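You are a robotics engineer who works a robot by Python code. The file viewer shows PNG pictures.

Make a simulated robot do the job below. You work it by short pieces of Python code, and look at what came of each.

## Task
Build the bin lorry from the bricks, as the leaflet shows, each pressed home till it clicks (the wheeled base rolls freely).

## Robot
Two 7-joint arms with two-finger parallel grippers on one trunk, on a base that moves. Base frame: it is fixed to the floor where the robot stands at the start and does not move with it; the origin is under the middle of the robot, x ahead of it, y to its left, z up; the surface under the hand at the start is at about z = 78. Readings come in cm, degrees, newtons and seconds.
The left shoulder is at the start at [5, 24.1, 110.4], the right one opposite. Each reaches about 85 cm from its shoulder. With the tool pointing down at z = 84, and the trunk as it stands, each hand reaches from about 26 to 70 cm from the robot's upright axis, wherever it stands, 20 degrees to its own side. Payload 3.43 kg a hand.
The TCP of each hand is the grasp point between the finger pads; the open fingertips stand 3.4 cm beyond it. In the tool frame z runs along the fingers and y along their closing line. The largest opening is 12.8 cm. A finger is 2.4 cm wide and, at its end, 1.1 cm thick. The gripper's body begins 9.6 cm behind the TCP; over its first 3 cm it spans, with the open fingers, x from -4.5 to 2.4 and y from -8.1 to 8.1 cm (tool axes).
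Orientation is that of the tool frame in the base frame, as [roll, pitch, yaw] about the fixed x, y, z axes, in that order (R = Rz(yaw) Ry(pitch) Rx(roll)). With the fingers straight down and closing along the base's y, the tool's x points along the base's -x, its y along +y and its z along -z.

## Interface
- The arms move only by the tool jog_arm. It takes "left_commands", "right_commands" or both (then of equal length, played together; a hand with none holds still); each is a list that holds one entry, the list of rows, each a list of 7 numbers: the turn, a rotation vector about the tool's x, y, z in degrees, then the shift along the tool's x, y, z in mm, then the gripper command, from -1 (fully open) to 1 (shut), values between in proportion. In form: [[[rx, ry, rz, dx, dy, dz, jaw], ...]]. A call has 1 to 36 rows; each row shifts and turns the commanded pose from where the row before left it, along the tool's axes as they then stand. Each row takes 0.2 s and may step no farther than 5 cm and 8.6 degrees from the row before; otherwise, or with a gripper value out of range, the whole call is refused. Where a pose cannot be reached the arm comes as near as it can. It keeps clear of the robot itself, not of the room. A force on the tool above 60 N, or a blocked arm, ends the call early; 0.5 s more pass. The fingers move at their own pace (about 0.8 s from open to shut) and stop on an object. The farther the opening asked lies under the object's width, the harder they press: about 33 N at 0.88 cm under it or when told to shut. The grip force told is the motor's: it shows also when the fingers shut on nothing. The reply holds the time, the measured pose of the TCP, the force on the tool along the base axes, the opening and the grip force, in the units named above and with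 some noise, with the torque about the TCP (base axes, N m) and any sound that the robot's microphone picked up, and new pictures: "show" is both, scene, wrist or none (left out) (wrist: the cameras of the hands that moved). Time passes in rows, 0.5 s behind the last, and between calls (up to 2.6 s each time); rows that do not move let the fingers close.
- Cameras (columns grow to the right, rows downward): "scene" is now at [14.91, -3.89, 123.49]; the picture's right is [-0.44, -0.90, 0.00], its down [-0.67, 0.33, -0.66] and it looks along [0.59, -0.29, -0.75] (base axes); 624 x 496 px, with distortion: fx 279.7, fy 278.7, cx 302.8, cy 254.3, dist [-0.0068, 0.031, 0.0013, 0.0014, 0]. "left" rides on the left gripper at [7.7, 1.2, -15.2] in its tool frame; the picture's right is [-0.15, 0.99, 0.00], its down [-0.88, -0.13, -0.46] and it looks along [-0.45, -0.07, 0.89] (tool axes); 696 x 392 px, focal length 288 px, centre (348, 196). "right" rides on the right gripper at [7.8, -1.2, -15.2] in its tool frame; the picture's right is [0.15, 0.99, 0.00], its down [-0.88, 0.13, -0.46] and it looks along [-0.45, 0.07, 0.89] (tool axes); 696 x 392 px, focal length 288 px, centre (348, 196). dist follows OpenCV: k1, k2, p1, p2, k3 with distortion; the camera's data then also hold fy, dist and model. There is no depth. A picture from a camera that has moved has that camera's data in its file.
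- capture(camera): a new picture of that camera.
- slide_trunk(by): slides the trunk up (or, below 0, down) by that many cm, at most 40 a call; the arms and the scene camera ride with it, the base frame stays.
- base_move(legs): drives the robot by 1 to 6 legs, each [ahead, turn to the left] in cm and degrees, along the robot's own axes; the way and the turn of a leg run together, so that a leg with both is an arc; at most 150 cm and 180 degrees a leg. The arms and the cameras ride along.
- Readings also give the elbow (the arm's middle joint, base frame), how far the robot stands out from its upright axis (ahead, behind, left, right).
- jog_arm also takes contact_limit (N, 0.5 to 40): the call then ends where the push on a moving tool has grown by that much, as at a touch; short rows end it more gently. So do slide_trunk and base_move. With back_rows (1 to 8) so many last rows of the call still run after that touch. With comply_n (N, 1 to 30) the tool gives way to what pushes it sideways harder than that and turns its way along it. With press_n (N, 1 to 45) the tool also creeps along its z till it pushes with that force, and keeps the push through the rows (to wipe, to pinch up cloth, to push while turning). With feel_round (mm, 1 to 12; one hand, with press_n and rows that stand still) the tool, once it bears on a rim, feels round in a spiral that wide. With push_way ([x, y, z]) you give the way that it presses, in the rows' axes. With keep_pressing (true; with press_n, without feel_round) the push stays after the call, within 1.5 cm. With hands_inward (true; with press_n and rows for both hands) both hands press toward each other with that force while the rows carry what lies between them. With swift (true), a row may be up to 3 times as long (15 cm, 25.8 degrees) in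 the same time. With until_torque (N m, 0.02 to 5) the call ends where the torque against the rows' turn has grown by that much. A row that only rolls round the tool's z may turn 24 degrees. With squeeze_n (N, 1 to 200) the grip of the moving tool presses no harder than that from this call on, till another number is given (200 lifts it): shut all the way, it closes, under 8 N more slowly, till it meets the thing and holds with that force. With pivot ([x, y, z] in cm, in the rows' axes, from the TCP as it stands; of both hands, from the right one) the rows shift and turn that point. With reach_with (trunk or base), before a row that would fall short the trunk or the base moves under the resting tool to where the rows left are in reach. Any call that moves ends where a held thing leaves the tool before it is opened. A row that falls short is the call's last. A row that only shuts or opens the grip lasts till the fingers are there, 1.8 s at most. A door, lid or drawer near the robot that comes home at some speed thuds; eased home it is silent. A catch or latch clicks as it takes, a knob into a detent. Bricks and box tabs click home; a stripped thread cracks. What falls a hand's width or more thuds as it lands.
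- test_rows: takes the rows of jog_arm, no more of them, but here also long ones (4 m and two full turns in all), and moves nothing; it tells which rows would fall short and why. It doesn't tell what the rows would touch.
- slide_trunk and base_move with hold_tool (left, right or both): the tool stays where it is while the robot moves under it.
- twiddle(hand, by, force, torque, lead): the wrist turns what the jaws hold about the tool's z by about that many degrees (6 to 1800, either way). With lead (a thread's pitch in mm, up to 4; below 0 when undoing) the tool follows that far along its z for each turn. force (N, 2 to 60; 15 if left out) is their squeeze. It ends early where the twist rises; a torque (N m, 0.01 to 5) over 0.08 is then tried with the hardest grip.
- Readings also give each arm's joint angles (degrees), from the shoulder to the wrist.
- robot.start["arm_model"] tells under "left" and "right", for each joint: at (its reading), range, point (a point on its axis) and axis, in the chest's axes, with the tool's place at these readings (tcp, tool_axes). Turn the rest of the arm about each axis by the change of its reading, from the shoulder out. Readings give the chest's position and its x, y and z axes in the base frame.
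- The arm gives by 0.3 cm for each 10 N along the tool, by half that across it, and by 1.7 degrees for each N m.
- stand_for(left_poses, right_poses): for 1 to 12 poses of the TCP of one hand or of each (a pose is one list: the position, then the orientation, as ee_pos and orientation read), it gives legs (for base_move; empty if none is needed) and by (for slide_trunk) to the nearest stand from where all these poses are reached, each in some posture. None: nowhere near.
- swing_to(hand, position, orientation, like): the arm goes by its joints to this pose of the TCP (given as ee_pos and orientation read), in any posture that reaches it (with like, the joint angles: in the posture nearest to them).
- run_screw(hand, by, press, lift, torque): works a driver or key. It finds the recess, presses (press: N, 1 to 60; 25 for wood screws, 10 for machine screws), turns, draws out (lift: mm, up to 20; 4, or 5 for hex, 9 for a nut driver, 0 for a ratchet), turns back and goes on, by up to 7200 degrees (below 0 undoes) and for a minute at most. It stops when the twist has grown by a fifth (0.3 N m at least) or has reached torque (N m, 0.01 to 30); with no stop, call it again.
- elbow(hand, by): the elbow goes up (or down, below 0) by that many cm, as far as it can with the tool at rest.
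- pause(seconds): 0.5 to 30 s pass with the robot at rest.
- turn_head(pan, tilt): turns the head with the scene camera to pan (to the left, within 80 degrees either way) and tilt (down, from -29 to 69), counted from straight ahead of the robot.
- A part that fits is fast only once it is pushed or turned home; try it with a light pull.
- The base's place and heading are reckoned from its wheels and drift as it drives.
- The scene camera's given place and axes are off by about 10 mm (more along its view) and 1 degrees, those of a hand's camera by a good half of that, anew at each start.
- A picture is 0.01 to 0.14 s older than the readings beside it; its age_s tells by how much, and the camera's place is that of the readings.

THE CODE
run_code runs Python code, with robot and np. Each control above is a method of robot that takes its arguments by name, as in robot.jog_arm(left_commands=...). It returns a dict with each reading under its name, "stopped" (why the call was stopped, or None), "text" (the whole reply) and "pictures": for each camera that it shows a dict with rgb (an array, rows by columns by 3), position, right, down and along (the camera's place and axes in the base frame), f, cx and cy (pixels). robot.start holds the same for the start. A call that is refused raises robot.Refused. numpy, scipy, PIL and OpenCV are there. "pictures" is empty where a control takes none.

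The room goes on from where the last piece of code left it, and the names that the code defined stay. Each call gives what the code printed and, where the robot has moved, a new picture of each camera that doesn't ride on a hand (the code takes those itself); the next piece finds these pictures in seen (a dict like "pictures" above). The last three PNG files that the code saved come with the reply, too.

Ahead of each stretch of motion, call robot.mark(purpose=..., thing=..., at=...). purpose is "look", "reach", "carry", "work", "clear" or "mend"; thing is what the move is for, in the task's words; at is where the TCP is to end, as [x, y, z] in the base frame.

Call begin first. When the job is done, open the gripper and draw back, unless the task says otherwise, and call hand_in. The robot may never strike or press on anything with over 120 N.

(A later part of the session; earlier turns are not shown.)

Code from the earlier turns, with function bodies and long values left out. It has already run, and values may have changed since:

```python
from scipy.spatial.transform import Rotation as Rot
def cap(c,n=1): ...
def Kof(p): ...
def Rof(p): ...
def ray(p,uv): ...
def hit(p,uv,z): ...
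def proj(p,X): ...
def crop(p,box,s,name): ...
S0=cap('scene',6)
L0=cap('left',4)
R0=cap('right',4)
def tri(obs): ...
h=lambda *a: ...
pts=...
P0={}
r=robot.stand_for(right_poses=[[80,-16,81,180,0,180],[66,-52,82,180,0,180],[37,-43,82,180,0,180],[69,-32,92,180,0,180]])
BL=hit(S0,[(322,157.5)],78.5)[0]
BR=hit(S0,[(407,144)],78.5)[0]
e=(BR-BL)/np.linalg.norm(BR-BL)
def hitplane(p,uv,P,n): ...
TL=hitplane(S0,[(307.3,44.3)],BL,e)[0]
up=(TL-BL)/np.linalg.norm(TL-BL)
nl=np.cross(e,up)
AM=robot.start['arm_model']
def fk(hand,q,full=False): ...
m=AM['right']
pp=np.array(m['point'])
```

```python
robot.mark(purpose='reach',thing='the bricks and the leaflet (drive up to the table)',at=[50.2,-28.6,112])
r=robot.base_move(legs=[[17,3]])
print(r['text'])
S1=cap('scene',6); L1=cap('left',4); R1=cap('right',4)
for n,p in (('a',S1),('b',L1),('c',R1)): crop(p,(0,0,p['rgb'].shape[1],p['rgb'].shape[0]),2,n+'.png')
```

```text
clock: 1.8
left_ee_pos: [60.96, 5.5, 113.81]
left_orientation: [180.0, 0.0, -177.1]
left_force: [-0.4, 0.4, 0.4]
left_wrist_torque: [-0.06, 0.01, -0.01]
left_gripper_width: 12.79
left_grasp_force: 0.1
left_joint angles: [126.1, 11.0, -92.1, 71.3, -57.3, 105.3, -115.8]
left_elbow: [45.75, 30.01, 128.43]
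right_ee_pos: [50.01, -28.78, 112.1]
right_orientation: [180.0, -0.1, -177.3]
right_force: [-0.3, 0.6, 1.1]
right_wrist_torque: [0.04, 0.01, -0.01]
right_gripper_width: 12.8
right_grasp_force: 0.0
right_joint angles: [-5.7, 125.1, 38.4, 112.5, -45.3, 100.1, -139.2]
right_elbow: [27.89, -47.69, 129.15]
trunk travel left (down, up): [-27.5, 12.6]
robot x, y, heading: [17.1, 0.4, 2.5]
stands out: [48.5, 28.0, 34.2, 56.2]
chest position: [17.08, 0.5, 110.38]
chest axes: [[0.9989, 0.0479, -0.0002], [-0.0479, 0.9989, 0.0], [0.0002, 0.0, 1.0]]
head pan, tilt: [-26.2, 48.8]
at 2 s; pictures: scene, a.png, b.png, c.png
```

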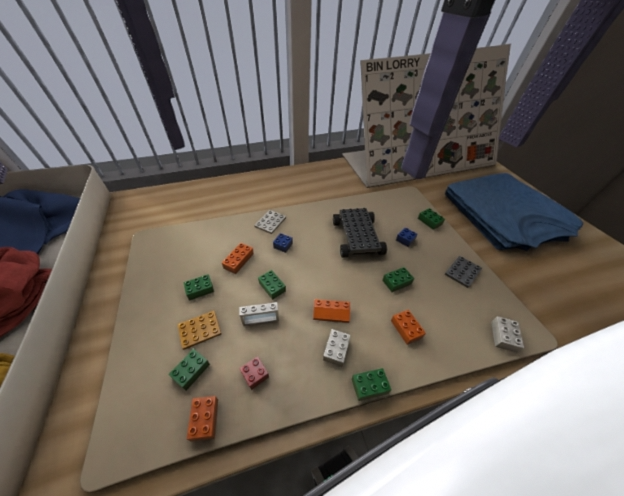

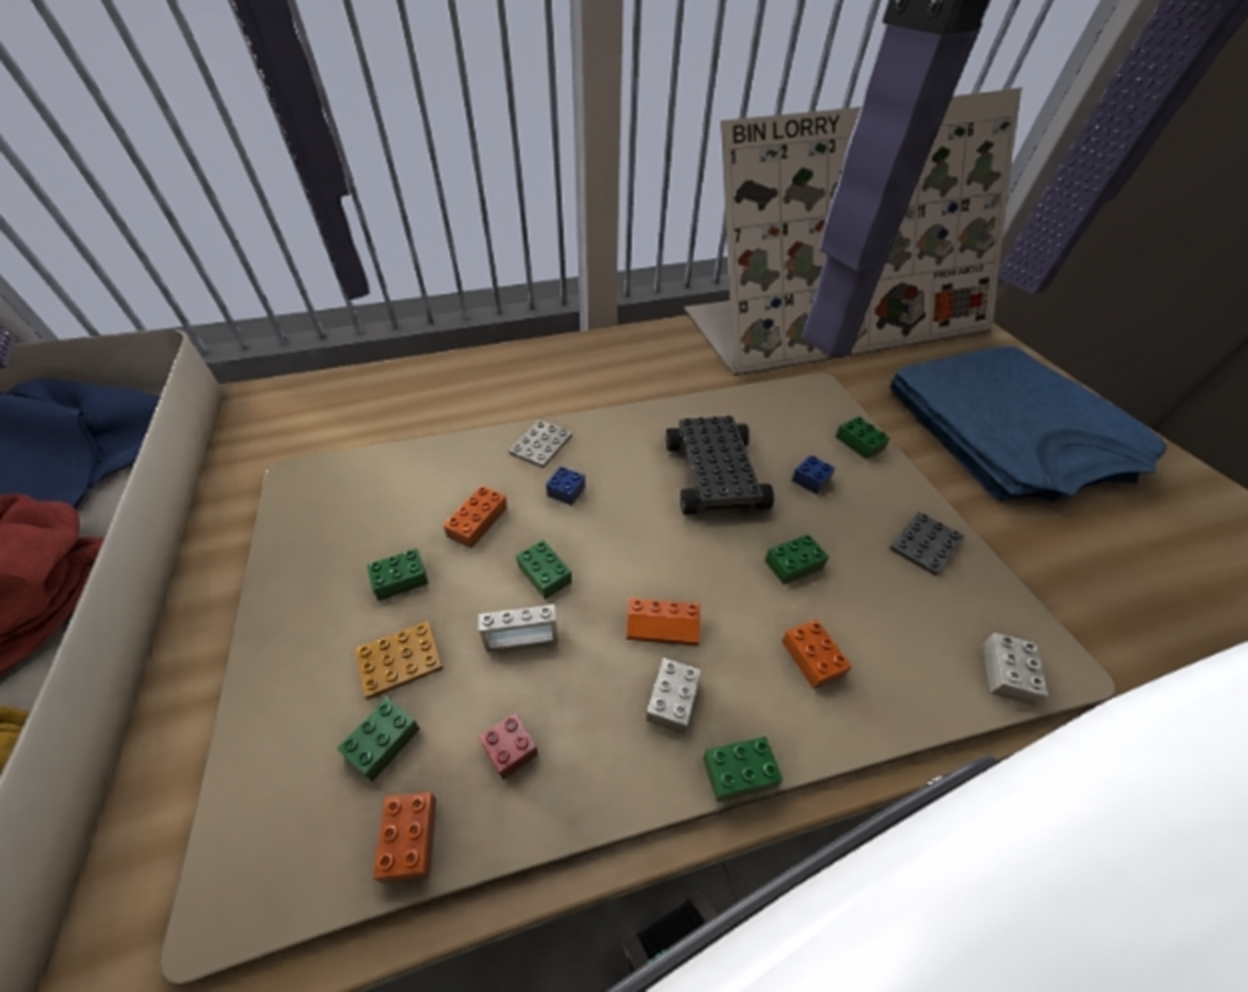

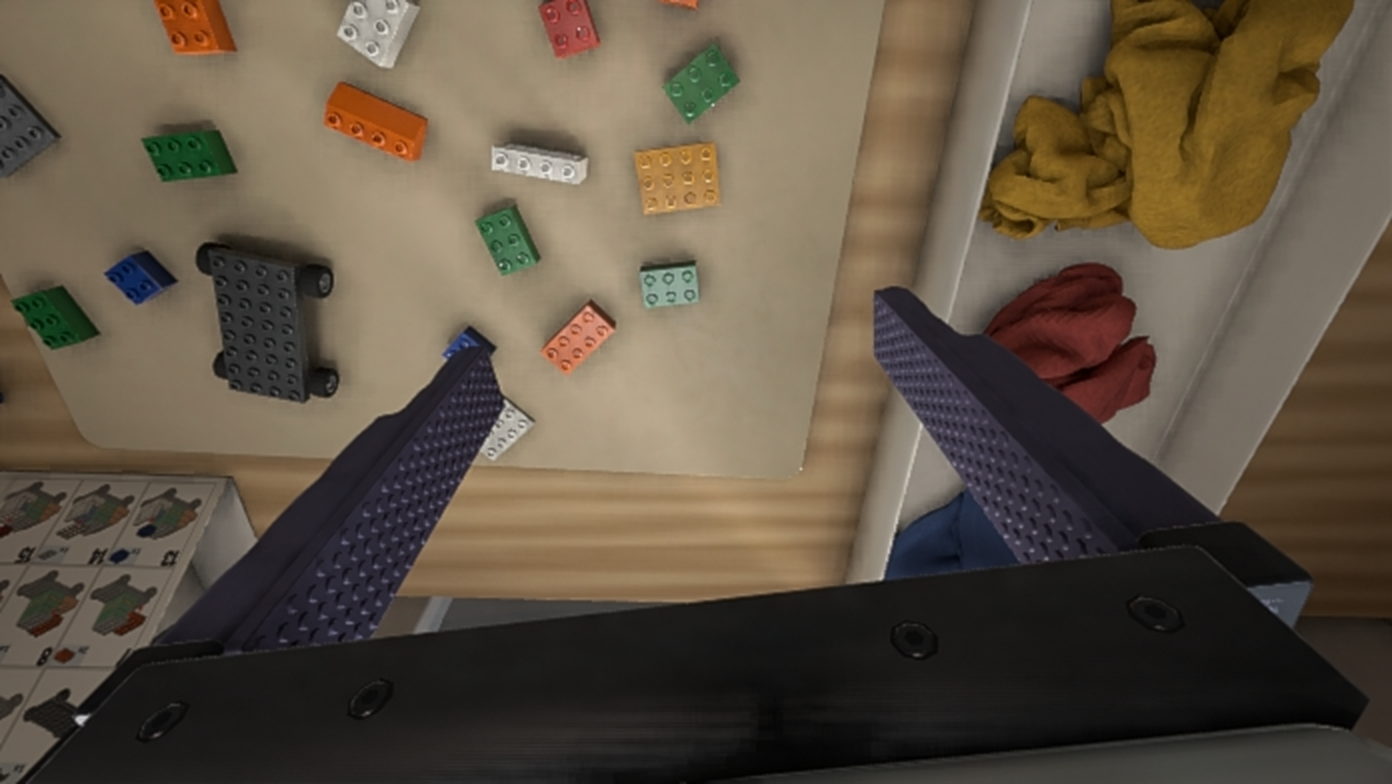

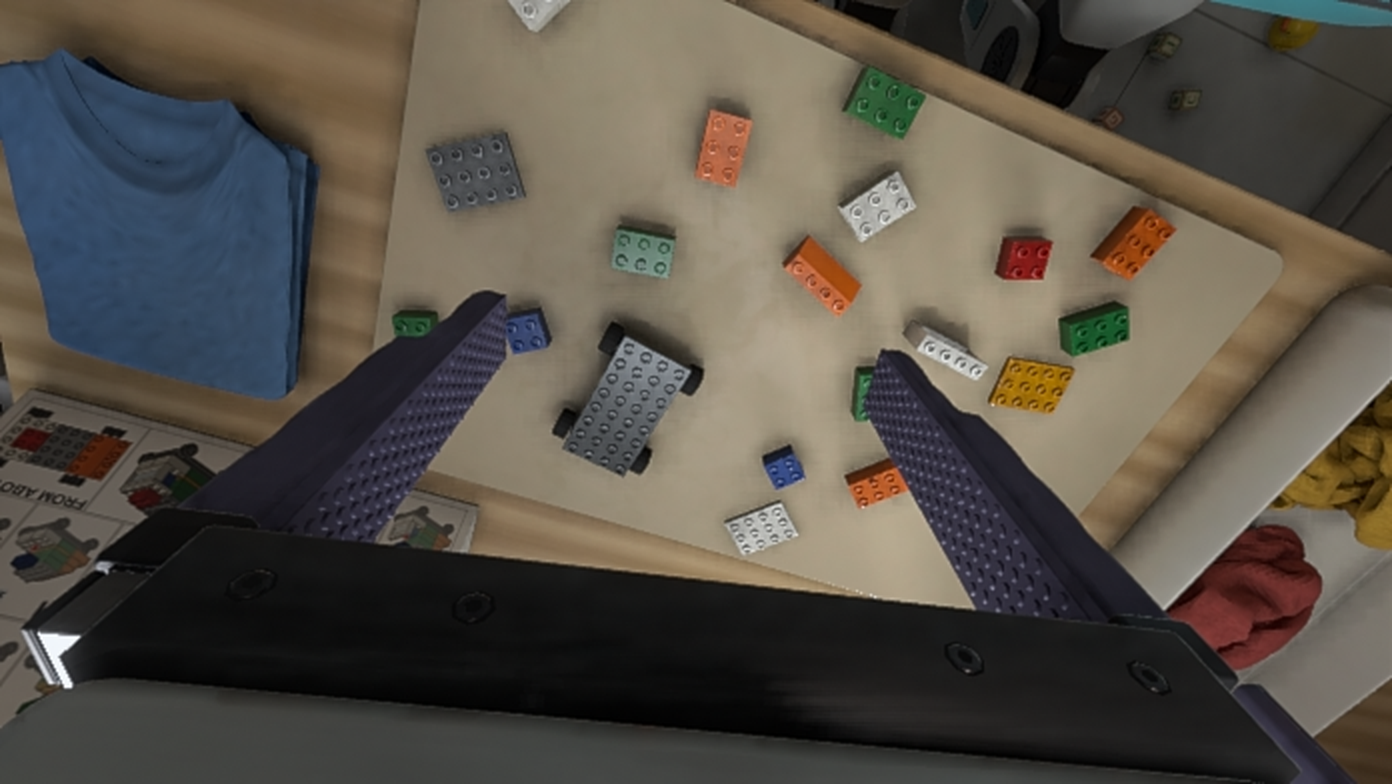

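```python
print('BL',tri([(S0,(322,157.5)),(S1,h(735,373)),(L1,h(233,478)),(R1,h(477,505))]))
print('TL',tri([(S0,(307.3,44.3)),(S1,h(722,121))]))
print('BR',tri([(S1,h(993,332)),(R1,h(31,390))]))
BL=hit(S1,[h(735,373)],79)[0]; BR=hit(S1,[h(993,332)],79)[0]; print(BL,BR,np.linalg.norm(BR-BL))
print(hit(R1,[h(477,505),h(31,390)],79),hit(L1,[h(233,478)],79))
e=(BR-BL)/np.linalg.norm(BR-BL)
print(hitplane(S1,[h(722,121)],BL,e),hitplane(S1,[h(1021,88)],BR,e))
from scipy.optimize import least_squares
def lf(x,W=None):
    yaw,lean,W,H=x[3:7]
    e=np.array([np.sin(yaw),-np.cos(yaw),0]); d=np.array([np.cos(yaw),np.sin(yaw),0]); up=d*np.sin(lean)+np.array([0,0,np.cos(lean)])
    B=x[:3]; return B,B+e*W,B+e*W+up*H,B+up*H,e,up
def res(x):
    a,b,c,d,_,_=lf(x)
    return np.r_[(proj(S1,[a,b,c,d])-np.array([(735,373),(993,332),(1021,88),(722,121)])/2).ravel(),(proj(S0,[a,d])-[(322,157.5),(307.3,44.3)]).ravel(),
      (proj(R1,[a,b])-np.array([(477,505),(31,390)])/2).ravel()*0.5,(proj(L1,[a])-h(233,478)).ravel()*.5,(x[2]-78.7)*3]
s=least_squares(res,[83,-44,78.5,-0.14,0.4,41,29]); print(s.x,np.degrees(s.x[3:5]),s.fun)
```

```text
BL (array([ 84.15, -45.19,  78.51]), [array([ 1.9, -1.9]), array([ 2.3, -1.1]), array([ 6.3, -1.2]), array([ 2.2, -0.4])])
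TL (array([ 98.01, -46.05, 104.01]), [array([ 0.1, -0.4]), array([-0.2,  0.4])])
BR (array([ 82.4 , -93.08,  73.64]), [array([0.2, 0.1]), array([0.2, 0.3])])
[ 83.37 -43.88  79.  ] [ 77.07 -83.36  79.  ] 39.984783806420666
[[ 83.92 -45.49  79.  ]
 [ 78.32 -86.8   79.  ]] [[ 84.01 -46.16  79.  ]]
[[ 98.3  -46.26 104.  ]] [[ 92.12 -85.77 104.08]]
[ 84.36 -45.18  78.23  -0.14   0.56  41.84  29.78] [-7.83 32.2 ] [ 1.62 -0.69  2.5  -2.73 -0.12 -0.36 -0.39  0.27  1.43 -1.35  0.84 -0.01  1.35 -0.22  2.9  -0.04  3.86 -0.56 -1.42]
at 2 s; pictures: none, as the robot has not moved
```

```python
from scipy.spatial.transform import Slerp
LB,_,_,_,Le,Lup=lf(s.x); Ln=np.cross(Le,Lup); print(Ln)
def R_of(o): return Rot.from_euler('xyz',o,degrees=True).as_matrix()
def o_of(R): return Rot.from_matrix(R).as_euler('xyz',degrees=True)
def Rz(a): return Rot.from_euler('z',a,degrees=True).as_matrix()
def Rdown(yaw): return Rz(yaw)@np.diag([-1.,1,-1])   # yaw 0: camera toward the robot, closing along y
def sample_path(poses,v=4.0,w=7.0,blend=2,ease=True):
    # poses: list of (p,R,jaw); returns per-row poses on a smoothed path
    P=[];Q=[];J=[];dt=0.1
    for (p0,R0_,j0),(p1,R1_,j1) in zip(poses[:-1],poses[1:]):
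        rv=Rot.from_matrix(R0_.T@R1_).as_rotvec()
        T=max(np.linalg.norm(np.array(p1)-p0)/v,np.degrees(np.linalg.norm(rv))/w,0.3)
        n=int(np.ceil(T/dt))
        for k in range(n):
            t=k/n; P.append(np.array(p0)*(1-t)+np.array(p1)*t); Q.append(R0_@Rot.from_rotvec(rv*t).as_matrix()); J.append(j0*(1-t)+j1*t)
    P.append(np.array(poses[-1][0],float));Q.append(poses[-1][1]);J.append(poses[-1][2])
    A=np.c_[np.array(P),np.array(Q).reshape(-1,9),J]
    m=max(1,int(blend/dt))
    A=np.r_[np.repeat(A[:1],m,0),A,np.repeat(A[-1:],m,0)]
    ker=np.ones(m+1)/(m+1)
    B=np.array([np.convolve(A[:,i],ker,'valid') for i in range(A.shape[1])]).T
    n=int(np.ceil((len(B)-1)*dt)); out=[]
    for k in range(1,n+1):
        x=k/n*(len(B)-1); i=min(int(x),len(B)-2); b=B[i]*(1-(x-i))+B[i+1]*(x-i)
        U,_,Vt=np.linalg.svd(b[3:12].reshape(3,3)); out.append((b[:3],U@Vt,float(np.clip(b[12],-1,1))))
    return out
def to_rows(start,seq):
    p,R=start[0],start[1]; rows=[]
    for p1,R1_,j in seq:
        rows.append([float(x) for x in np.r_[np.degrees(Rot.from_matrix(R.T@R1_).as_rotvec()),10*R.T@(p1-p),j]]); p,R=p1,R1_
    return rows
def readings(n=5):
    rs=[robot.capture(camera='right') for i in range(n)]
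    return rs
rr=robot.capture(camera='right'); print(rr.keys()); print(rr['text'])
for i in range(5):
    p=robot.capture(camera='right')['pictures']['right']; print(p['position'],np.array(p['along']).tolist())
CAMT=np.array([7.8,-1.2,-15.2])
def leaf_pose(e,u,d,yaw=0):
    z=-Ln; y=-Le; x=np.cross(y,z); R=np.c_[x,y,z]@Rz(8.4)
    R=Rot.from_rotvec(Lup*np.radians(yaw)).as_matrix()@R
    c=LB+e*Le+u*Lup+d*Ln
    return c-R@CAMT,R
cur={'right':(np.array(r['right_ee_pos']),R_of(r['right_orientation']),-1),'left':(np.array(r['left_ee_pos']),R_of(r['left_orientation']),-1)}
for a in [(19,19,24,-8),(19,10,22.5,-8),(20,2.5,22.5,-8)]:
    p,R=leaf_pose(*a); print(p,o_of(R),'wrist',np.linalg.norm(p-23.6*R[:,2]-[23.2,-23.3,110.4]),'tips',[(p+R@[sx,sy,3.4]-LB)@Ln for sx in(-1.2,1.2) for sy in (-7.5,7.5)],'cam',p+R@CAMT)
p,R=leaf_pose(19,19,24,-8)
rows=to_rows(cur['right'],sample_path([cur['right'],(p,R,-1)]))
t=robot.test_rows(right_commands=[rows]); print(len(rows),t)
```

```text
[-0.84  0.12  0.53]
dict_keys(['stopped', 'text', 'taken', 'pictures'])
taken
[ 42.37 -30.4  127.16] [0.4464, 0.0885, -0.8905]
[ 42.37 -30.4  127.16] [0.4464, 0.0885, -0.8905]
[ 42.37 -30.4  127.16] [0.4464, 0.0885, -0.8905]
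[ 42.37 -30.4  127.16] [0.4464, 0.0885, -0.8905]
[ 42.37 -30.4  127.16] [0.4464, 0.0885, -0.8905]
[ 88.19 -66.97 105.75] [174.56  57.99 156.33] wrist 59.88179420250752 tips [np.float64(6.6313759932672935), np.float64(4.566174519180442), np.float64(6.582582005868893), np.float64(4.517380531782029)] cam [ 71.69 -62.61 107.09]
[ 84.7  -66.49  97.33] [174.56  57.99 156.33] wrist 56.4022412305738 tips [np.float64(5.1313759932672935), np.float64(3.0661745191804415), np.float64(5.082582005868893), np.float64(3.0173805317820293)] cam [ 68.19 -62.13  98.68]
[ 80.6  -66.93  90.99] [174.56  57.99 156.33] wrist 54.15324841810482 tips [np.float64(5.131375993267291), np.float64(3.0661745191804397), np.float64(5.0825820058688915), np.float64(3.0173805317820275)] cam [ 64.1  -62.58  92.33]
16 {'stopped': None, 'text': 'right hand would fall short: row 15 (row 15: joint 1, 7 at its end (1 is at the shoulder); short by 3.0 cm and 3.0 degrees; another posture of the arm reaches the last pose; with reach_with the robot looks for a place from which the rows are in reach)', 'right hand would fall short': 'row 15 (row 15: joint 1, 7 at its end (1 is at the shoulder); short by 3.0 cm and 3.0 degrees; another posture of the arm reaches the last pose; with reach_with the robot looks for a place from which the rows are in reach)', 'pictures': {}}
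at 2 s; pictures: scene
```

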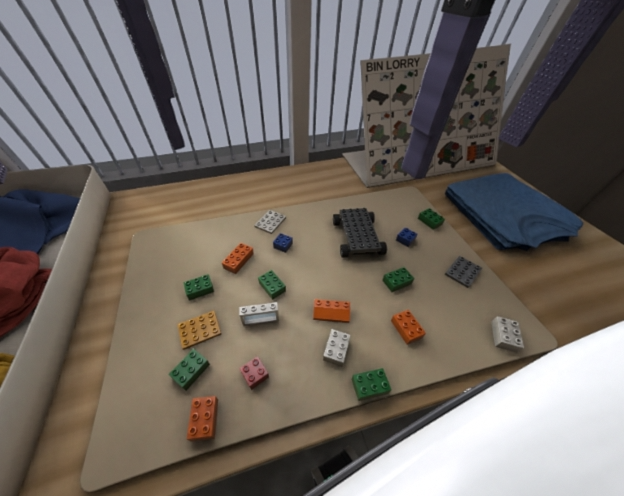

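```python
CH_P=np.array(r['chest position']); CH_R=np.array(r['chest axes']).T
def fkw(hand,q,full=False):
    o=fk(hand,q,True)
    if full: return CH_P+CH_R@o[0],CH_R@o[1],CH_P+o[2]@CH_R.T,o[3]@CH_R.T
    return CH_P+CH_R@o[0],CH_R@o[1]
def ik(hand,p,R,q0,iters=60,lim=True,center=0.0):
    q=np.array(q0,float); rg=np.array(AM[hand]['range'])
    for it in range(iters):
        P,Rt,pts,axs=fkw(hand,q,True)
        err=np.r_[(p-P)/20,Rot.from_matrix(R@Rt.T).as_rotvec()]
        J=np.r_[np.cross(axs,P-pts).T/20,axs.T]
        Jp=J.T@np.linalg.inv(J@J.T+1e-4*np.eye(6))
        dq=Jp@err
        if center:
            u=(q-rg.mean(1))/(np.diff(rg,axis=1)[:,0]/2)
            dq+=-(np.eye(7)-Jp@J)@(u**5)*center
        n=np.abs(dq).max()
        if n>0.3: dq*=0.3/n
        q+=np.degrees(dq)
        if lim: q=np.clip(q,rg[:,0],rg[:,1])
        if n<1e-5: break
    P,Rt=fkw(hand,q)
    return q,np.linalg.norm(P-p),np.degrees(np.linalg.norm(Rot.from_matrix(R@Rt.T).as_rotvec()))
qR=np.array(r['right_joint angles']); print(fkw('right',qR)[0],r['right_ee_pos'])
def family(hand,p,R,n=60):
    rg=np.array(AM[hand]['range']); out=[]; rs=np.random.RandomState(0)
    for i in range(n):
        q,e1,e2=ik(hand,p,R,rs.uniform(rg[:,0],rg[:,1])*0.7+0.3*rg.mean(1),40)
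        if e1<0.1 and e2<0.5: out.append(np.r_[q,fkw(hand,q,True)[2][3]])
    out=np.array(out)
    return out[np.argsort(out[:,-1])] if len(out) else out
np.set_printoptions(precision=1,suppress=True,linewidth=160)
seq=sample_path([cur['right'],(*leaf_pose(19,19,24,-8),-1)]); q=qR
for a in seq:
    q,e1,e2=ik('right',a[0],a[1],q); print(q,round(e1,1),round(e2,1))
print(family('right',*leaf_pose(19,10,22.5,-8),30))
print(family('right',np.array([69,-32,86]),Rdown(-20),30))
```

```text
[ 50.06 -28.65 112.04] [50.01, -28.78, 112.1]
[  -5.6  124.2   37.8  111.9  -47.   100.2 -140. ] 0.0 0.0
[  -5.7  122.2   36.4  110.4  -51.8   99.3 -141.8] 0.0 0.0
[  -6.   119.5   34.6  108.1  -58.2   97.4 -144.5] 0.0 0.0
[  -6.6  117.2   33.1  105.5  -64.1   94.9 -147.1] 0.0 0.0
[  -7.6  115.2   31.8  102.6  -69.4   91.5 -149.7] 0.0 0.0
[  -9.1  113.6   30.8   99.4  -74.    87.4 -152.2] 0.0 0.0
[ -11.2  112.4   30.1   95.7  -77.8   82.5 -154.5] 0.0 0.0
[ -14.   111.8   29.7   91.6  -80.7   76.8 -156.6] 0.0 0.0
[ -17.7  111.7   29.8   87.   -82.5   70.4 -158.6] 0.0 0.0
[ -22.3  112.2   30.3   81.6  -83.    63.4 -160.6] 0.0 0.0
[ -28.   113.3   31.4   75.5  -82.    56.  -162.8] 0.0 0.0
[ -34.9  115.    33.1   68.2  -79.3   48.6 -165.8] 0.0 0.0
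[ -43.3  117.3   36.2   59.4  -74.2   41.6 -170.3] 0.0 0.0
[ -61.   117.4   58.5   48.   -78.7   40.6 -172. ] 0.0 3.4
[ -66.   121.3   65.9   36.7  -72.7   38.  -172. ] 3.6 13.1
[ -66.   123.    68.2   31.8  -68.8   37.6 -172. ] 6.5 19.1
[[  54.7   39.1   22.3   53.1   24.   -62.3  -20.1   44.5  -42.5   98.2]
 [  56.    36.7   26.7   53.1   20.1  -63.3  -22.9   45.3  -41.6   98.3]
 [  56.3   36.4   27.4   53.1   19.4  -63.5  -23.3   45.4  -41.4   98.3]
 [  56.8   35.5   29.1   53.1   17.9  -63.8  -24.4   45.7  -41.1   98.3]
 [  57.7   34.3   31.5   53.1   15.7  -64.2  -26.    46.2  -40.6   98.4]
 [  52.    46.3    8.6   53.1   35.5  -58.4  -12.3   42.2  -45.1   98.9]
 [  51.6   48.5    4.5   53.1   38.8  -57.1  -10.3   41.6  -45.8   99.2]
 [  52.4   56.1  -11.7   53.1   50.2  -51.6   -3.4   39.6  -48.1  101.2]
 [  68.8   23.9   55.4   53.1   -6.5  -65.4  -42.1   50.1  -36.2  101.4]
 [  69.2   23.7   56.    53.1   -7.1  -65.3  -42.5   50.2  -36.1  101.6]
 [  55.2   60.7  -24.2   53.1   57.6  -47.5    0.5   38.6  -49.3  102.8]
 [  56.9   62.3  -29.1   53.1   60.3  -46.     1.8   38.3  -49.6  103.5]
 [  74.5   20.9   65.6   53.1  164.    64.2  131.1   51.3  -34.8  103.6]
 [  78.1   19.6   71.7   53.1  -21.5  -63.   -52.8   51.8  -34.2  105.1]
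 [  86.7   70.1  -85.9   53.1  -96.3   32.1 -171.    37.   -51.2  109.8]
 [  91.9   18.1   94.4   53.1  -41.6  -55.9  -66.2   52.6  -33.5  111.2]
 [ -62.4  115.2   38.9   53.1  114.5  -19.     4.1   37.9  -50.2  115.6]
 [ -62.3  115.2   38.6   53.1  114.8  -18.9    4.    38.   -50.2  115.7]
 [ 103.1   20.6  113.1   53.1  122.    47.3  104.6   51.6  -34.6  116. ]
 [ 120.1   33.5  147.    53.1  -92.5  -27.4  -84.    46.8  -40.3  121.6]
 [ -54.1  135.4  -12.    53.1 -127.9  -15.8  -72.4   43.1  -44.5  121.6]
 [ -54.2  135.9  -12.9   53.1   54.1   16.2  106.5   43.2  -44.3  121.6]
 [ -56.9  142.   -24.3   53.1   75.4   22.2   97.9   45.2  -42.   121.9]]
[[  62.2  -20.8   50.2   88.2  -60.2 -115.   -28.6   49.4  -12.5   97.7]
 [  62.2  -20.8   50.2   88.2  -60.2 -115.   -28.6   49.4  -12.5   97.8]
 [  62.3  -20.9   50.3   88.2  -60.4 -115.   -28.6   49.5  -12.5   97.8]
 [  53.    43.9  -33.5   88.2   60.4 -115.    47.2   43.7  -43.1   97.8]
 [  54.    44.9  -35.5   88.2   62.  -113.9   47.9   43.6  -43.5   98.3]
 [  63.8  -22.    52.7   88.2  -62.6 -113.5  -29.6   49.6  -12.    98.5]
 [  55.2   46.   -37.7   88.2   63.6 -112.7   48.6   43.5  -43.8   98.9]
 [  57.6   48.   -42.4   88.2 -113.1  110.2 -130.2   43.4  -44.5  100. ]
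 [  62.9   51.2  -51.4   88.2 -107.8  105.7 -128.4   43.3  -45.6  102.1]
 [  65.2   52.3  -55.    88.2 -105.8  103.9 -127.8   43.2  -45.9  102.9]
 [  85.4   56.6  -84.8   88.2   87.4  -91.2   54.2   43.1  -47.2  109. ]
 [  91.7   56.7  -93.8   88.2  -89.    87.7 -125.7   43.1  -47.2  110.8]
 [  94.5   56.5  -97.8   88.2  -87.4   86.  -125.8   43.1  -47.2  111.6]
 [ -66.   128.3   53.2   88.2  105.8  -73.5   52.1   43.5  -45.8  117.6]
 [ -56.2  134.9   35.9   88.2  116.7  -64.6   48.4   44.   -43.5  121.7]
 [ 125.2   43.6 -147.    88.2  119.   -62.9   47.5   44.1  -43.   122.4]
 [ 125.3  -10.6  147.    88.2   42.3   52.5  160.9   49.   -17.5  126.7]]
at 2 s; pictures: none, as the robot has not moved
```

```python
pA,RA=leaf_pose(17,19,36,-8); print(pA,o_of(RA))
F=family('right',pA,RA,40); print(F)
for like in ([50,60,-20,80,55,-70,0],[60,70,-45,80,65,-55,10]):
    q1,e1,e2=ik('right',pA,RA,like); print('goal',q1,e1,e2)
    for t in np.linspace(0,1,11):
        P,Rt,pts,_=fkw('right',qR*(1-t)+q1*t,True); tip=P+3.4*Rt[:,2]
        u=(pA-cur['right'][0])/np.linalg.norm(pA-cur['right'][0]); d=P-cur['right'][0]
        print(P,'elbow',pts[3],'leafdist %.1f'%((tip-LB)@Ln),'off %.1f'%np.linalg.norm(d-u*(d@u)))
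```

```text
[ 78.4 -63.6 112.1] [174.6  58.  156.3]
[[  61.3   47.2   14.2   71.8   28.   -85.5   -8.2   43.4  -45.5  102.2]
 [  68.8   33.3   30.8   71.8    7.4  -90.3  -23.    48.3  -40.1  102.8]
 [  70.2   31.5   33.1   71.8    4.4  -90.5  -25.2   48.9  -39.3  103.2]
 [  59.1   56.9    2.1   71.8   40.6  -79.9    0.2   40.   -48.6  103.4]
 [  59.1   57.2    1.6   71.8   41.   -79.6    0.5   39.8  -48.7  103.5]
 [  59.8   63.6   -8.    71.8   48.8  -75.     5.2   37.7  -50.3  105. ]
 [  59.9   64.    -8.7   71.8   49.3  -74.7    5.5   37.5  -50.4  105.1]
 [  60.5   65.5  -11.4   71.8   51.1  -73.5    6.5   37.   -50.8  105.6]
 [  61.6   67.4  -15.2   71.9 -126.5   71.9 -172.    36.4  -51.2  106.2]
 [  63.7   69.7  -20.5   71.8   56.3  -69.8    9.3   35.7  -51.6  107. ]
 [  80.8   20.5   49.2   71.9  164.    89.   139.9   52.1  -34.3  107.1]
 [  81.4   20.1   50.    71.8  -17.   -88.8  -40.8   52.2  -34.1  107.4]
 [  67.6   72.5  -28.6   71.8   59.9  -67.1   11.2   34.8  -52.1  108.1]
 [  83.1   18.8   52.3   71.8  -19.8  -88.1  -42.8   52.5  -33.4  108.1]
 [ 109.    79.3  -85.6   71.9 -106.2   56.  -163.4   31.9  -53.1  113. ]
 [  94.1   12.5   66.9   71.8  -36.1  -82.1  -54.1   53.3  -30.5  113.3]
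 [ -66.   100.7   88.1   71.8   74.9  -55.    16.9   31.7  -53.1  113.5]
 [  94.7   12.3   67.7   71.8  -36.9  -81.7  -54.6   53.3  -30.3  113.6]
 [ -35.7  103.2   49.    71.8   83.2  -48.3   18.5   30.7  -52.9  116.5]
 [ -33.   103.8   45.2   71.8   84.3  -47.4   18.7   30.6  -52.8  117. ]
 [ -15.5  114.5   11.4   71.8  102.   -35.    17.6   30.   -51.1  122.6]
 [ 120.2    9.4   99.6   71.9  112.3   61.   108.7   49.8  -29.1  125.3]
 [ 124.7   10.4  105.2   71.9  107.    56.6  106.8   48.6  -29.6  127.1]
 [ 126.5   11.   107.5   71.9  -75.3  -54.8  -73.8   48.1  -29.9  127.8]
 [ 134.7   14.3  118.1   71.9   93.8   45.9  104.3   45.3  -31.7  130.5]
 [ -17.7  136.   -18.1   71.8  164.   -18.   -16.7   32.7  -44.9  130.6]
 [ -17.7  136.   -18.1   71.8  164.   -18.   -16.7   32.7  -44.9  130.6]
 [ -17.7  136.   -18.1   71.8  164.   -18.   -16.7   32.7  -44.9  130.6]
 [ -21.8  143.7  -27.1   71.9   21.7   18.4  135.8   34.9  -41.9  132.4]]
goal [ 61.3  66.8 -14.   71.8  52.7 -72.4   7.4] 2.9296480247511013e-09 1.0186152423743432e-08
[ 50.1 -28.6 112. ] elbow [ 27.8 -47.8 129. ] leafdist 46.9 off 0.1
[ 53.9 -23.8 116.4] elbow [ 25.9 -49.8 126.5] leafdist 46.3 off 7.5
[ 57.9 -22.2 124.9] elbow [ 24.6 -51.4 123.7] leafdist 47.8 off 16.4
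[ 61.2 -25.5 135. ] elbow [ 23.9 -52.7 120.6] leafdist 50.5 off 25.3
[ 63.3 -33.8 143.7] elbow [ 24.  -53.6 117.5] leafdist 52.8 off 32.4
[ 64.8 -45.4 148.1] elbow [ 24.7 -54.1 114.5] leafdist 52.7 off 36.0
[ 66.6 -57.4 146.9] elbow [ 26.2 -54.2 111.8] leafdist 49.0 off 35.1
[ 69.3 -66.8 140.5] elbow [ 28.2 -54.  109.4] leafdist 41.8 off 29.7
[ 72.8 -71.2 130.8] elbow [ 30.7 -53.4 107.6] leafdist 32.4 off 20.8
[ 76.2 -69.8 120.6] elbow [ 33.6 -52.4 106.5] leafdist 23.6 off 10.2
[ 78.4 -63.6 112.1] elbow [ 36.6 -51.  106. ] leafdist 17.6 off 0.0
goal [ 71.9  74.4 -36.   71.8  62.6 -65.1  12.4] 1.092950021899082e-09 4.076612628715423e-09
[ 50.1 -28.6 112. ] elbow [ 27.8 -47.8 129. ] leafdist 46.9 off 0.1
[ 53.5 -24.2 116. ] elbow [ 25.6 -49.6 126.8] leafdist 46.5 off 6.8
[ 57.5 -22.7 123.7] elbow [ 24.  -51.1 124.3] leafdist 47.5 off 15.1
[ 61.2 -25.8 133. ] elbow [ 23.1 -52.3 121.5] leafdist 49.3 off 23.5
[ 64.1 -33.6 141.1] elbow [ 22.9 -53.3 118.7] leafdist 50.6 off 30.0
[ 66.3 -44.6 145.2] elbow [ 23.5 -53.9 115.9] leafdist 49.8 off 33.2
[ 68.6 -56.  144.2] elbow [ 24.7 -54.2 113.4] leafdist 45.9 off 32.2
[ 71.3 -64.9 138.3] elbow [ 26.5 -54.2 111.4] leafdist 38.9 off 27.0
[ 74.4 -69.3 129.5] elbow [ 28.8 -53.9 109.9] leafdist 30.5 off 18.6
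[ 77.1 -68.6 120.1] elbow [ 31.4 -53.3 109.1] leafdist 22.7 off 9.0
[ 78.4 -63.6 112.1] elbow [ 34.1 -52.4 109. ] leafdist 17.6 off 0.0
at 2 s; pictures: none, as the robot has not moved
```

```python
def leaf_pose(e,u,d,yaw=0,tilt=0):
    z=-Ln; y=Le; x=np.cross(y,z); R=np.c_[x,y,z]@Rz(8.4)
    R=Rot.from_rotvec(Lup*np.radians(yaw)).as_matrix()@Rot.from_rotvec(Le*np.radians(tilt)).as_matrix()@R
    c=LB+e*Le+u*Lup+d*Ln
    return c-R@CAMT,R
for a in [(19,26,25,-5),(19,17.5,22.5,-5),(20,11.5,22,-5,-6)]:
    p,R=leaf_pose(*a); print(p,o_of(R),R[:,2],'wrist',np.linalg.norm(p-23.6*R[:,2]-[23.2,-23.3,110.4]),'tips',np.array([(p+R@[sx,sy,3.4]-LB)@Ln for sx in(-1.2,1.2) for sy in (-7.5,7.5)]),'tipz',np.array([(p+R@[sx,sy,3.4])[2] for sx in(-1.2,1.2) for sy in (-7.5,7.5)]),'cam',p+R@CAMT)
pA,RA=leaf_pose(18,28,32,-5); print(pA,o_of(RA))
for like in ([60,60,-20,80,-125,60,0],[75,70,-50,80,-115,55,10],[100,75,-80,80,-105,55,10]):
    q1,e1,e2=ik('right',pA,RA,like); print('goal',q1,e1,e2)
    for t in np.linspace(0,1,11):
        P,Rt,pts,_=fkw('right',qR*(1-t)+q1*t,True); tip=P+3.4*Rt[:,2]
        u=(pA-cur['right'][0])/np.linalg.norm(pA-cur['right'][0]); d=P-cur['right'][0]
        print(P,'elbow',pts[3],'leafdist %.1f'%((tip-LB)@Ln),'off %.1f'%np.linalg.norm(d-u*(d@u)))
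```

```text
[ 82.9 -65.5  98.8] [-171.7  -57.6  -23.6] [ 0.8 -0.2 -0.5] wrist 55.01198428324208 tips [5.8 7.1 5.8 7.1] tipz [96.6 95.4 98.6 97.4] cam [ 74.5 -63.  113.5]
[ 80.5 -65.2  90.3] [-171.7  -57.6  -23.6] [ 0.8 -0.2 -0.5] wrist 53.58886030820548 tips [3.3 4.6 3.3 4.6] tipz [88.  86.9 90.1 88.9] cam [ 72.2 -62.7 105. ]
[ 76.  -65.5  84.1] [-173.6  -51.7  -22.3] [ 0.8 -0.2 -0.6] wrist 52.633187670686695 tips [3.7 5.3 3.5 5.1] tipz [81.6 80.6 83.5 82.4] cam [ 69.3 -63.3  99.7]
[ 78.2 -63.9 104.2] [-171.7  -57.6  -23.6]
goal [  40.3   73.7  -11.    75.  -115.7   57.2    9.5] 1.0436665926755336e-08 3.30211384333463e-08
[ 50.1 -28.6 112. ] elbow [ 27.8 -47.8 129. ] leafdist 46.9 off 0.1
[ 54.2 -32.  113.1] elbow [ 26.5 -49.5 126.8] leafdist 43.2 off 2.2
[ 57.8 -36.1 114.1] elbow [ 25.5 -51.  124.3] leafdist 39.8 off 4.1
[ 61.  -40.6 114.6] elbow [ 24.9 -52.2 121.7] leafdist 36.6 off 5.4
[ 63.8 -45.4 114.6] elbow [ 24.7 -53.2 119. ] leafdist 33.6 off 6.2
[ 66.2 -50.1 114. ] elbow [ 24.9 -53.8 116.2] leafdist 30.5 off 6.5
[ 68.4 -54.4 112.7] elbow [ 25.6 -54.2 113.5] leafdist 27.3 off 6.2
[ 70.7 -58.1 110.8] elbow [ 26.6 -54.2 111. ] leafdist 24.0 off 5.4
[ 73.  -60.9 108.7] elbow [ 28.1 -54.  108.6] leafdist 20.6 off 4.1
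[ 75.5 -62.9 106.4] elbow [ 29.9 -53.4 106.5] leafdist 17.0 off 2.3
[ 78.2 -63.9 104.2] elbow [ 32.  -52.6 104.7] leafdist 13.5 off 0.0
goal [  64.9   82.6  -48.7   75.  -105.2   47.5   14.1] 7.386775078525532e-11 3.9152043377389554e-10
[ 50.1 -28.6 112. ] elbow [ 27.8 -47.8 129. ] leafdist 46.9 off 0.1
[ 54.  -32.4 112.9] elbow [ 25.8 -49.4 127.2] leafdist 43.2 off 1.9
[ 57.4 -36.9 113.6] elbow [ 24.3 -50.7 125. ] leafdist 39.8 off 3.4
[ 60.4 -41.9 113.7] elbow [ 23.2 -51.9 122.6] leafdist 36.6 off 4.5
[ 62.9 -46.9 113.2] elbow [ 22.7 -52.8 120.2] leafdist 33.4 off 5.1
[ 65.2 -51.6 112.1] elbow [ 22.8 -53.5 117.7] leafdist 30.2 off 5.3
[ 67.5 -55.7 110.5] elbow [ 23.4 -54.  115.3] leafdist 26.8 off 5.0
[ 69.8 -59.  108.5] elbow [ 24.6 -54.3 113.2] leafdist 23.4 off 4.4
[ 72.4 -61.5 106.7] elbow [ 26.1 -54.3 111.4] leafdist 19.9 off 3.3
[ 75.2 -63.1 105.1] elbow [ 28.  -54.  110.1] leafdist 16.6 off 1.9
[ 78.2 -63.9 104.2] elbow [ 30.2 -53.6 109.3] leafdist 13.5 off 0.0
goal [  93.4   84.2  -81.8   75.  -101.3   43.9   15.3] 3.164730054979613e-08 1.4616990444505508e-07
[ 50.1 -28.6 112. ] elbow [ 27.8 -47.8 129. ] leafdist 46.9 off 0.1
[ 53.7 -33.1 113. ] elbow [ 25.  -49.4 127.2] leafdist 43.4 off 1.8
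[ 56.8 -38.3 113.4] elbow [ 22.9 -50.8 124.9] leafdist 40.1 off 3.4
[ 59.4 -43.7 113.2] elbow [ 21.5 -52.  122.2] leafdist 36.9 off 4.6
[ 61.6 -48.9 112.1] elbow [ 20.9 -53.  119.5] leafdist 33.6 off 5.3
[ 63.9 -53.5 110.4] elbow [ 21.1 -53.7 116.8] leafdist 30.2 off 5.6
[ 66.3 -57.1 108.2] elbow [ 22.  -54.1 114.4] leafdist 26.5 off 5.3
[ 69.  -59.9 106.1] elbow [ 23.5 -54.3 112.5] leafdist 22.7 off 4.7
[ 72.  -61.7 104.5] elbow [ 25.4 -54.3 111.3] leafdist 19.1 off 3.6
[ 75.1 -63.  103.7] elbow [ 27.6 -54.1 110.7] leafdist 15.9 off 2.1
[ 78.2 -63.9 104.2] elbow [ 29.8 -53.7 111. ] leafdist 13.5 off 0.0
at 2 s; pictures: none, as the robot has not moved
```

```python
pA,RA=leaf_pose(19,26,28,-5)
q1,e1,e2=ik('right',pA,RA,[78,80,-62,70,-105,45,14]); print(q1,e1,e2)
robot.mark(purpose='look',thing='leaflet',at=pA.tolist())
r=robot.swing_to(hand='right',position=pA.tolist(),orientation=o_of(RA).tolist(),like=q1.tolist())
print(r['text'])
LF1=cap('right',8)
crop(LF1,(0,0,696,392),2,'a.png')
```

```text
[  73.6   79.5  -64.2   67.5 -100.9   39.9   10.5] 5.994602349895123e-10 3.2029427752191393e-09
clock: 5.7
left_ee_pos: [60.99, 5.51, 113.83]
left_orientation: [180.0, 0.0, -177.1]
left_force: [0.0, 0.6, -0.6]
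left_wrist_torque: [0.0, 0.0, 0.01]
left_gripper_width: 12.79
left_grasp_force: 0.1
left_joint angles: [126.1, 11.1, -92.5, 71.7, -57.2, 104.8, -115.7]
left_elbow: [45.58, 29.9, 128.95]
right_ee_pos: [80.28, -65.24, 100.48]
right_orientation: [-171.9, -57.3, -23.2]
right_force: [0.1, 0.3, -0.4]
right_wrist_torque: [0.0, 0.04, -0.03]
right_gripper_width: 12.8
right_grasp_force: 0.1
right_joint angles: [67.1, 79.0, -56.1, 67.6, -102.3, 41.2, 9.7]
right_elbow: [32.08, -53.21, 108.9]
trunk travel left (down, up): [-27.5, 12.6]
robot x, y, heading: [17.14, 0.68, 2.7]
stands out: [65.7, 28.0, 34.3, 76.8]
chest position: [17.13, 0.43, 110.61]
chest axes: [[0.9989, 0.0479, 0.0001], [-0.0479, 0.9989, 0.0], [-0.0001, 0.0, 1.0]]
head pan, tilt: [-26.2, 48.8]
at 6 s; pictures: scene, a.png
```

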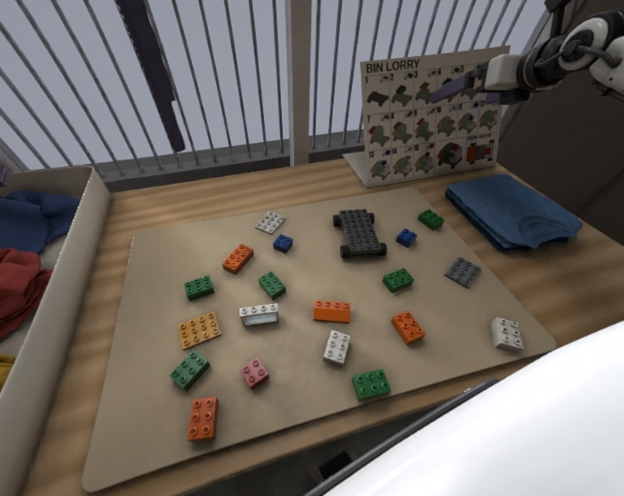

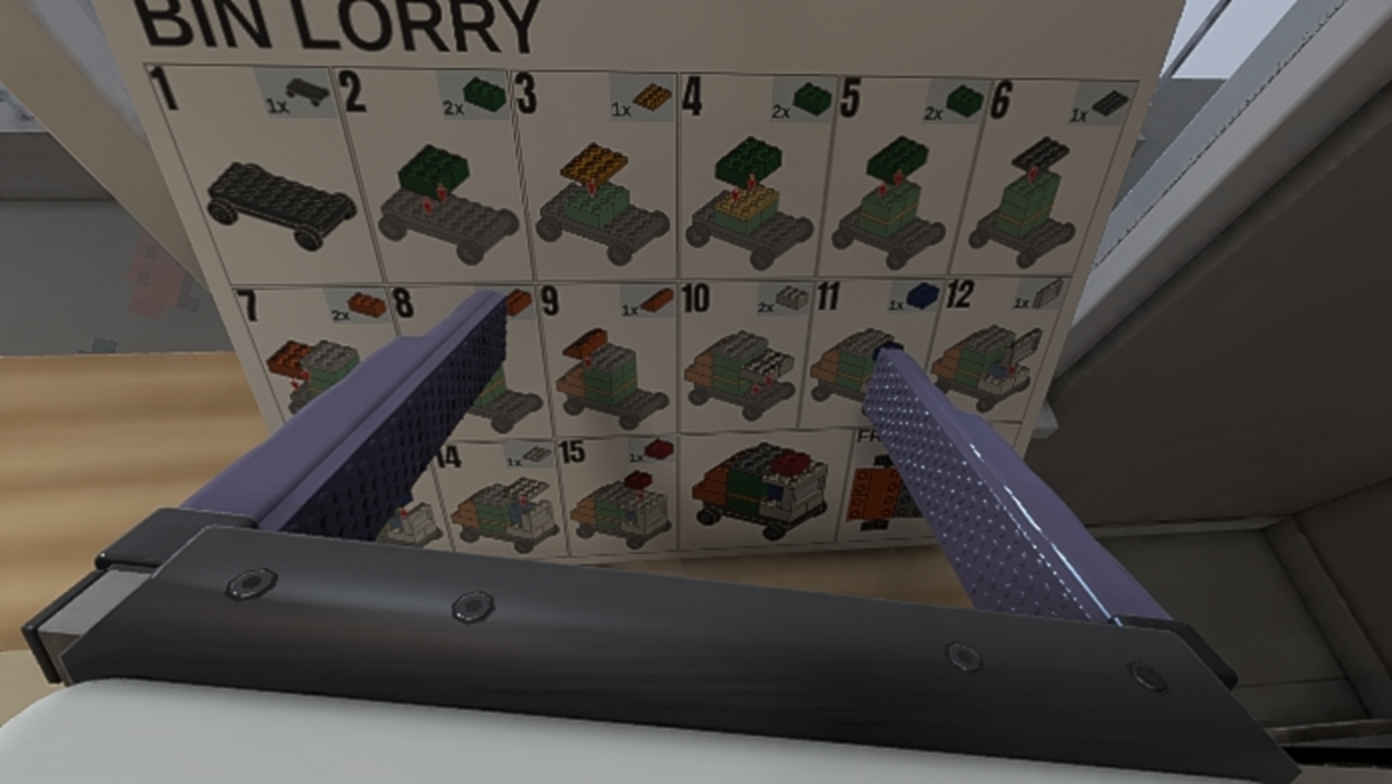

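```python
def gam(rgb,g=0.6,gain=1.3): return np.clip(255*(rgb/255.*gain)**g,0,255).astype(np.uint8)
G=gam(LF1['rgb'])
crop(G,(170,30,345,145),8,'a.png'); crop(G,(335,30,575,145),6,'b.png'); crop(G,(270,140,540,280),5.5,'c.png')
for uv in [(145,63),(1140,81),(231,284),(1073,274),(680,73),(679,280),(678,434),(677,549)]:
    X=hitplane(LF1,[h(*uv)],LB,Ln)[0]; print(uv,round((X-LB)@Le,2),round((X-LB)@Lup,2))
```

```text
(145, 63) -0.42 27.03
(1140, 81) 41.76 26.59
(231, 284) -0.33 18.05
(1073, 274) 41.41 17.65
(680, 73) 20.79 26.8
(679, 280) 20.65 17.78
(678, 434) 20.5 8.82
(677, 549) 20.34 0.25
at 6 s; pictures: a.png, b.png, c.png
```

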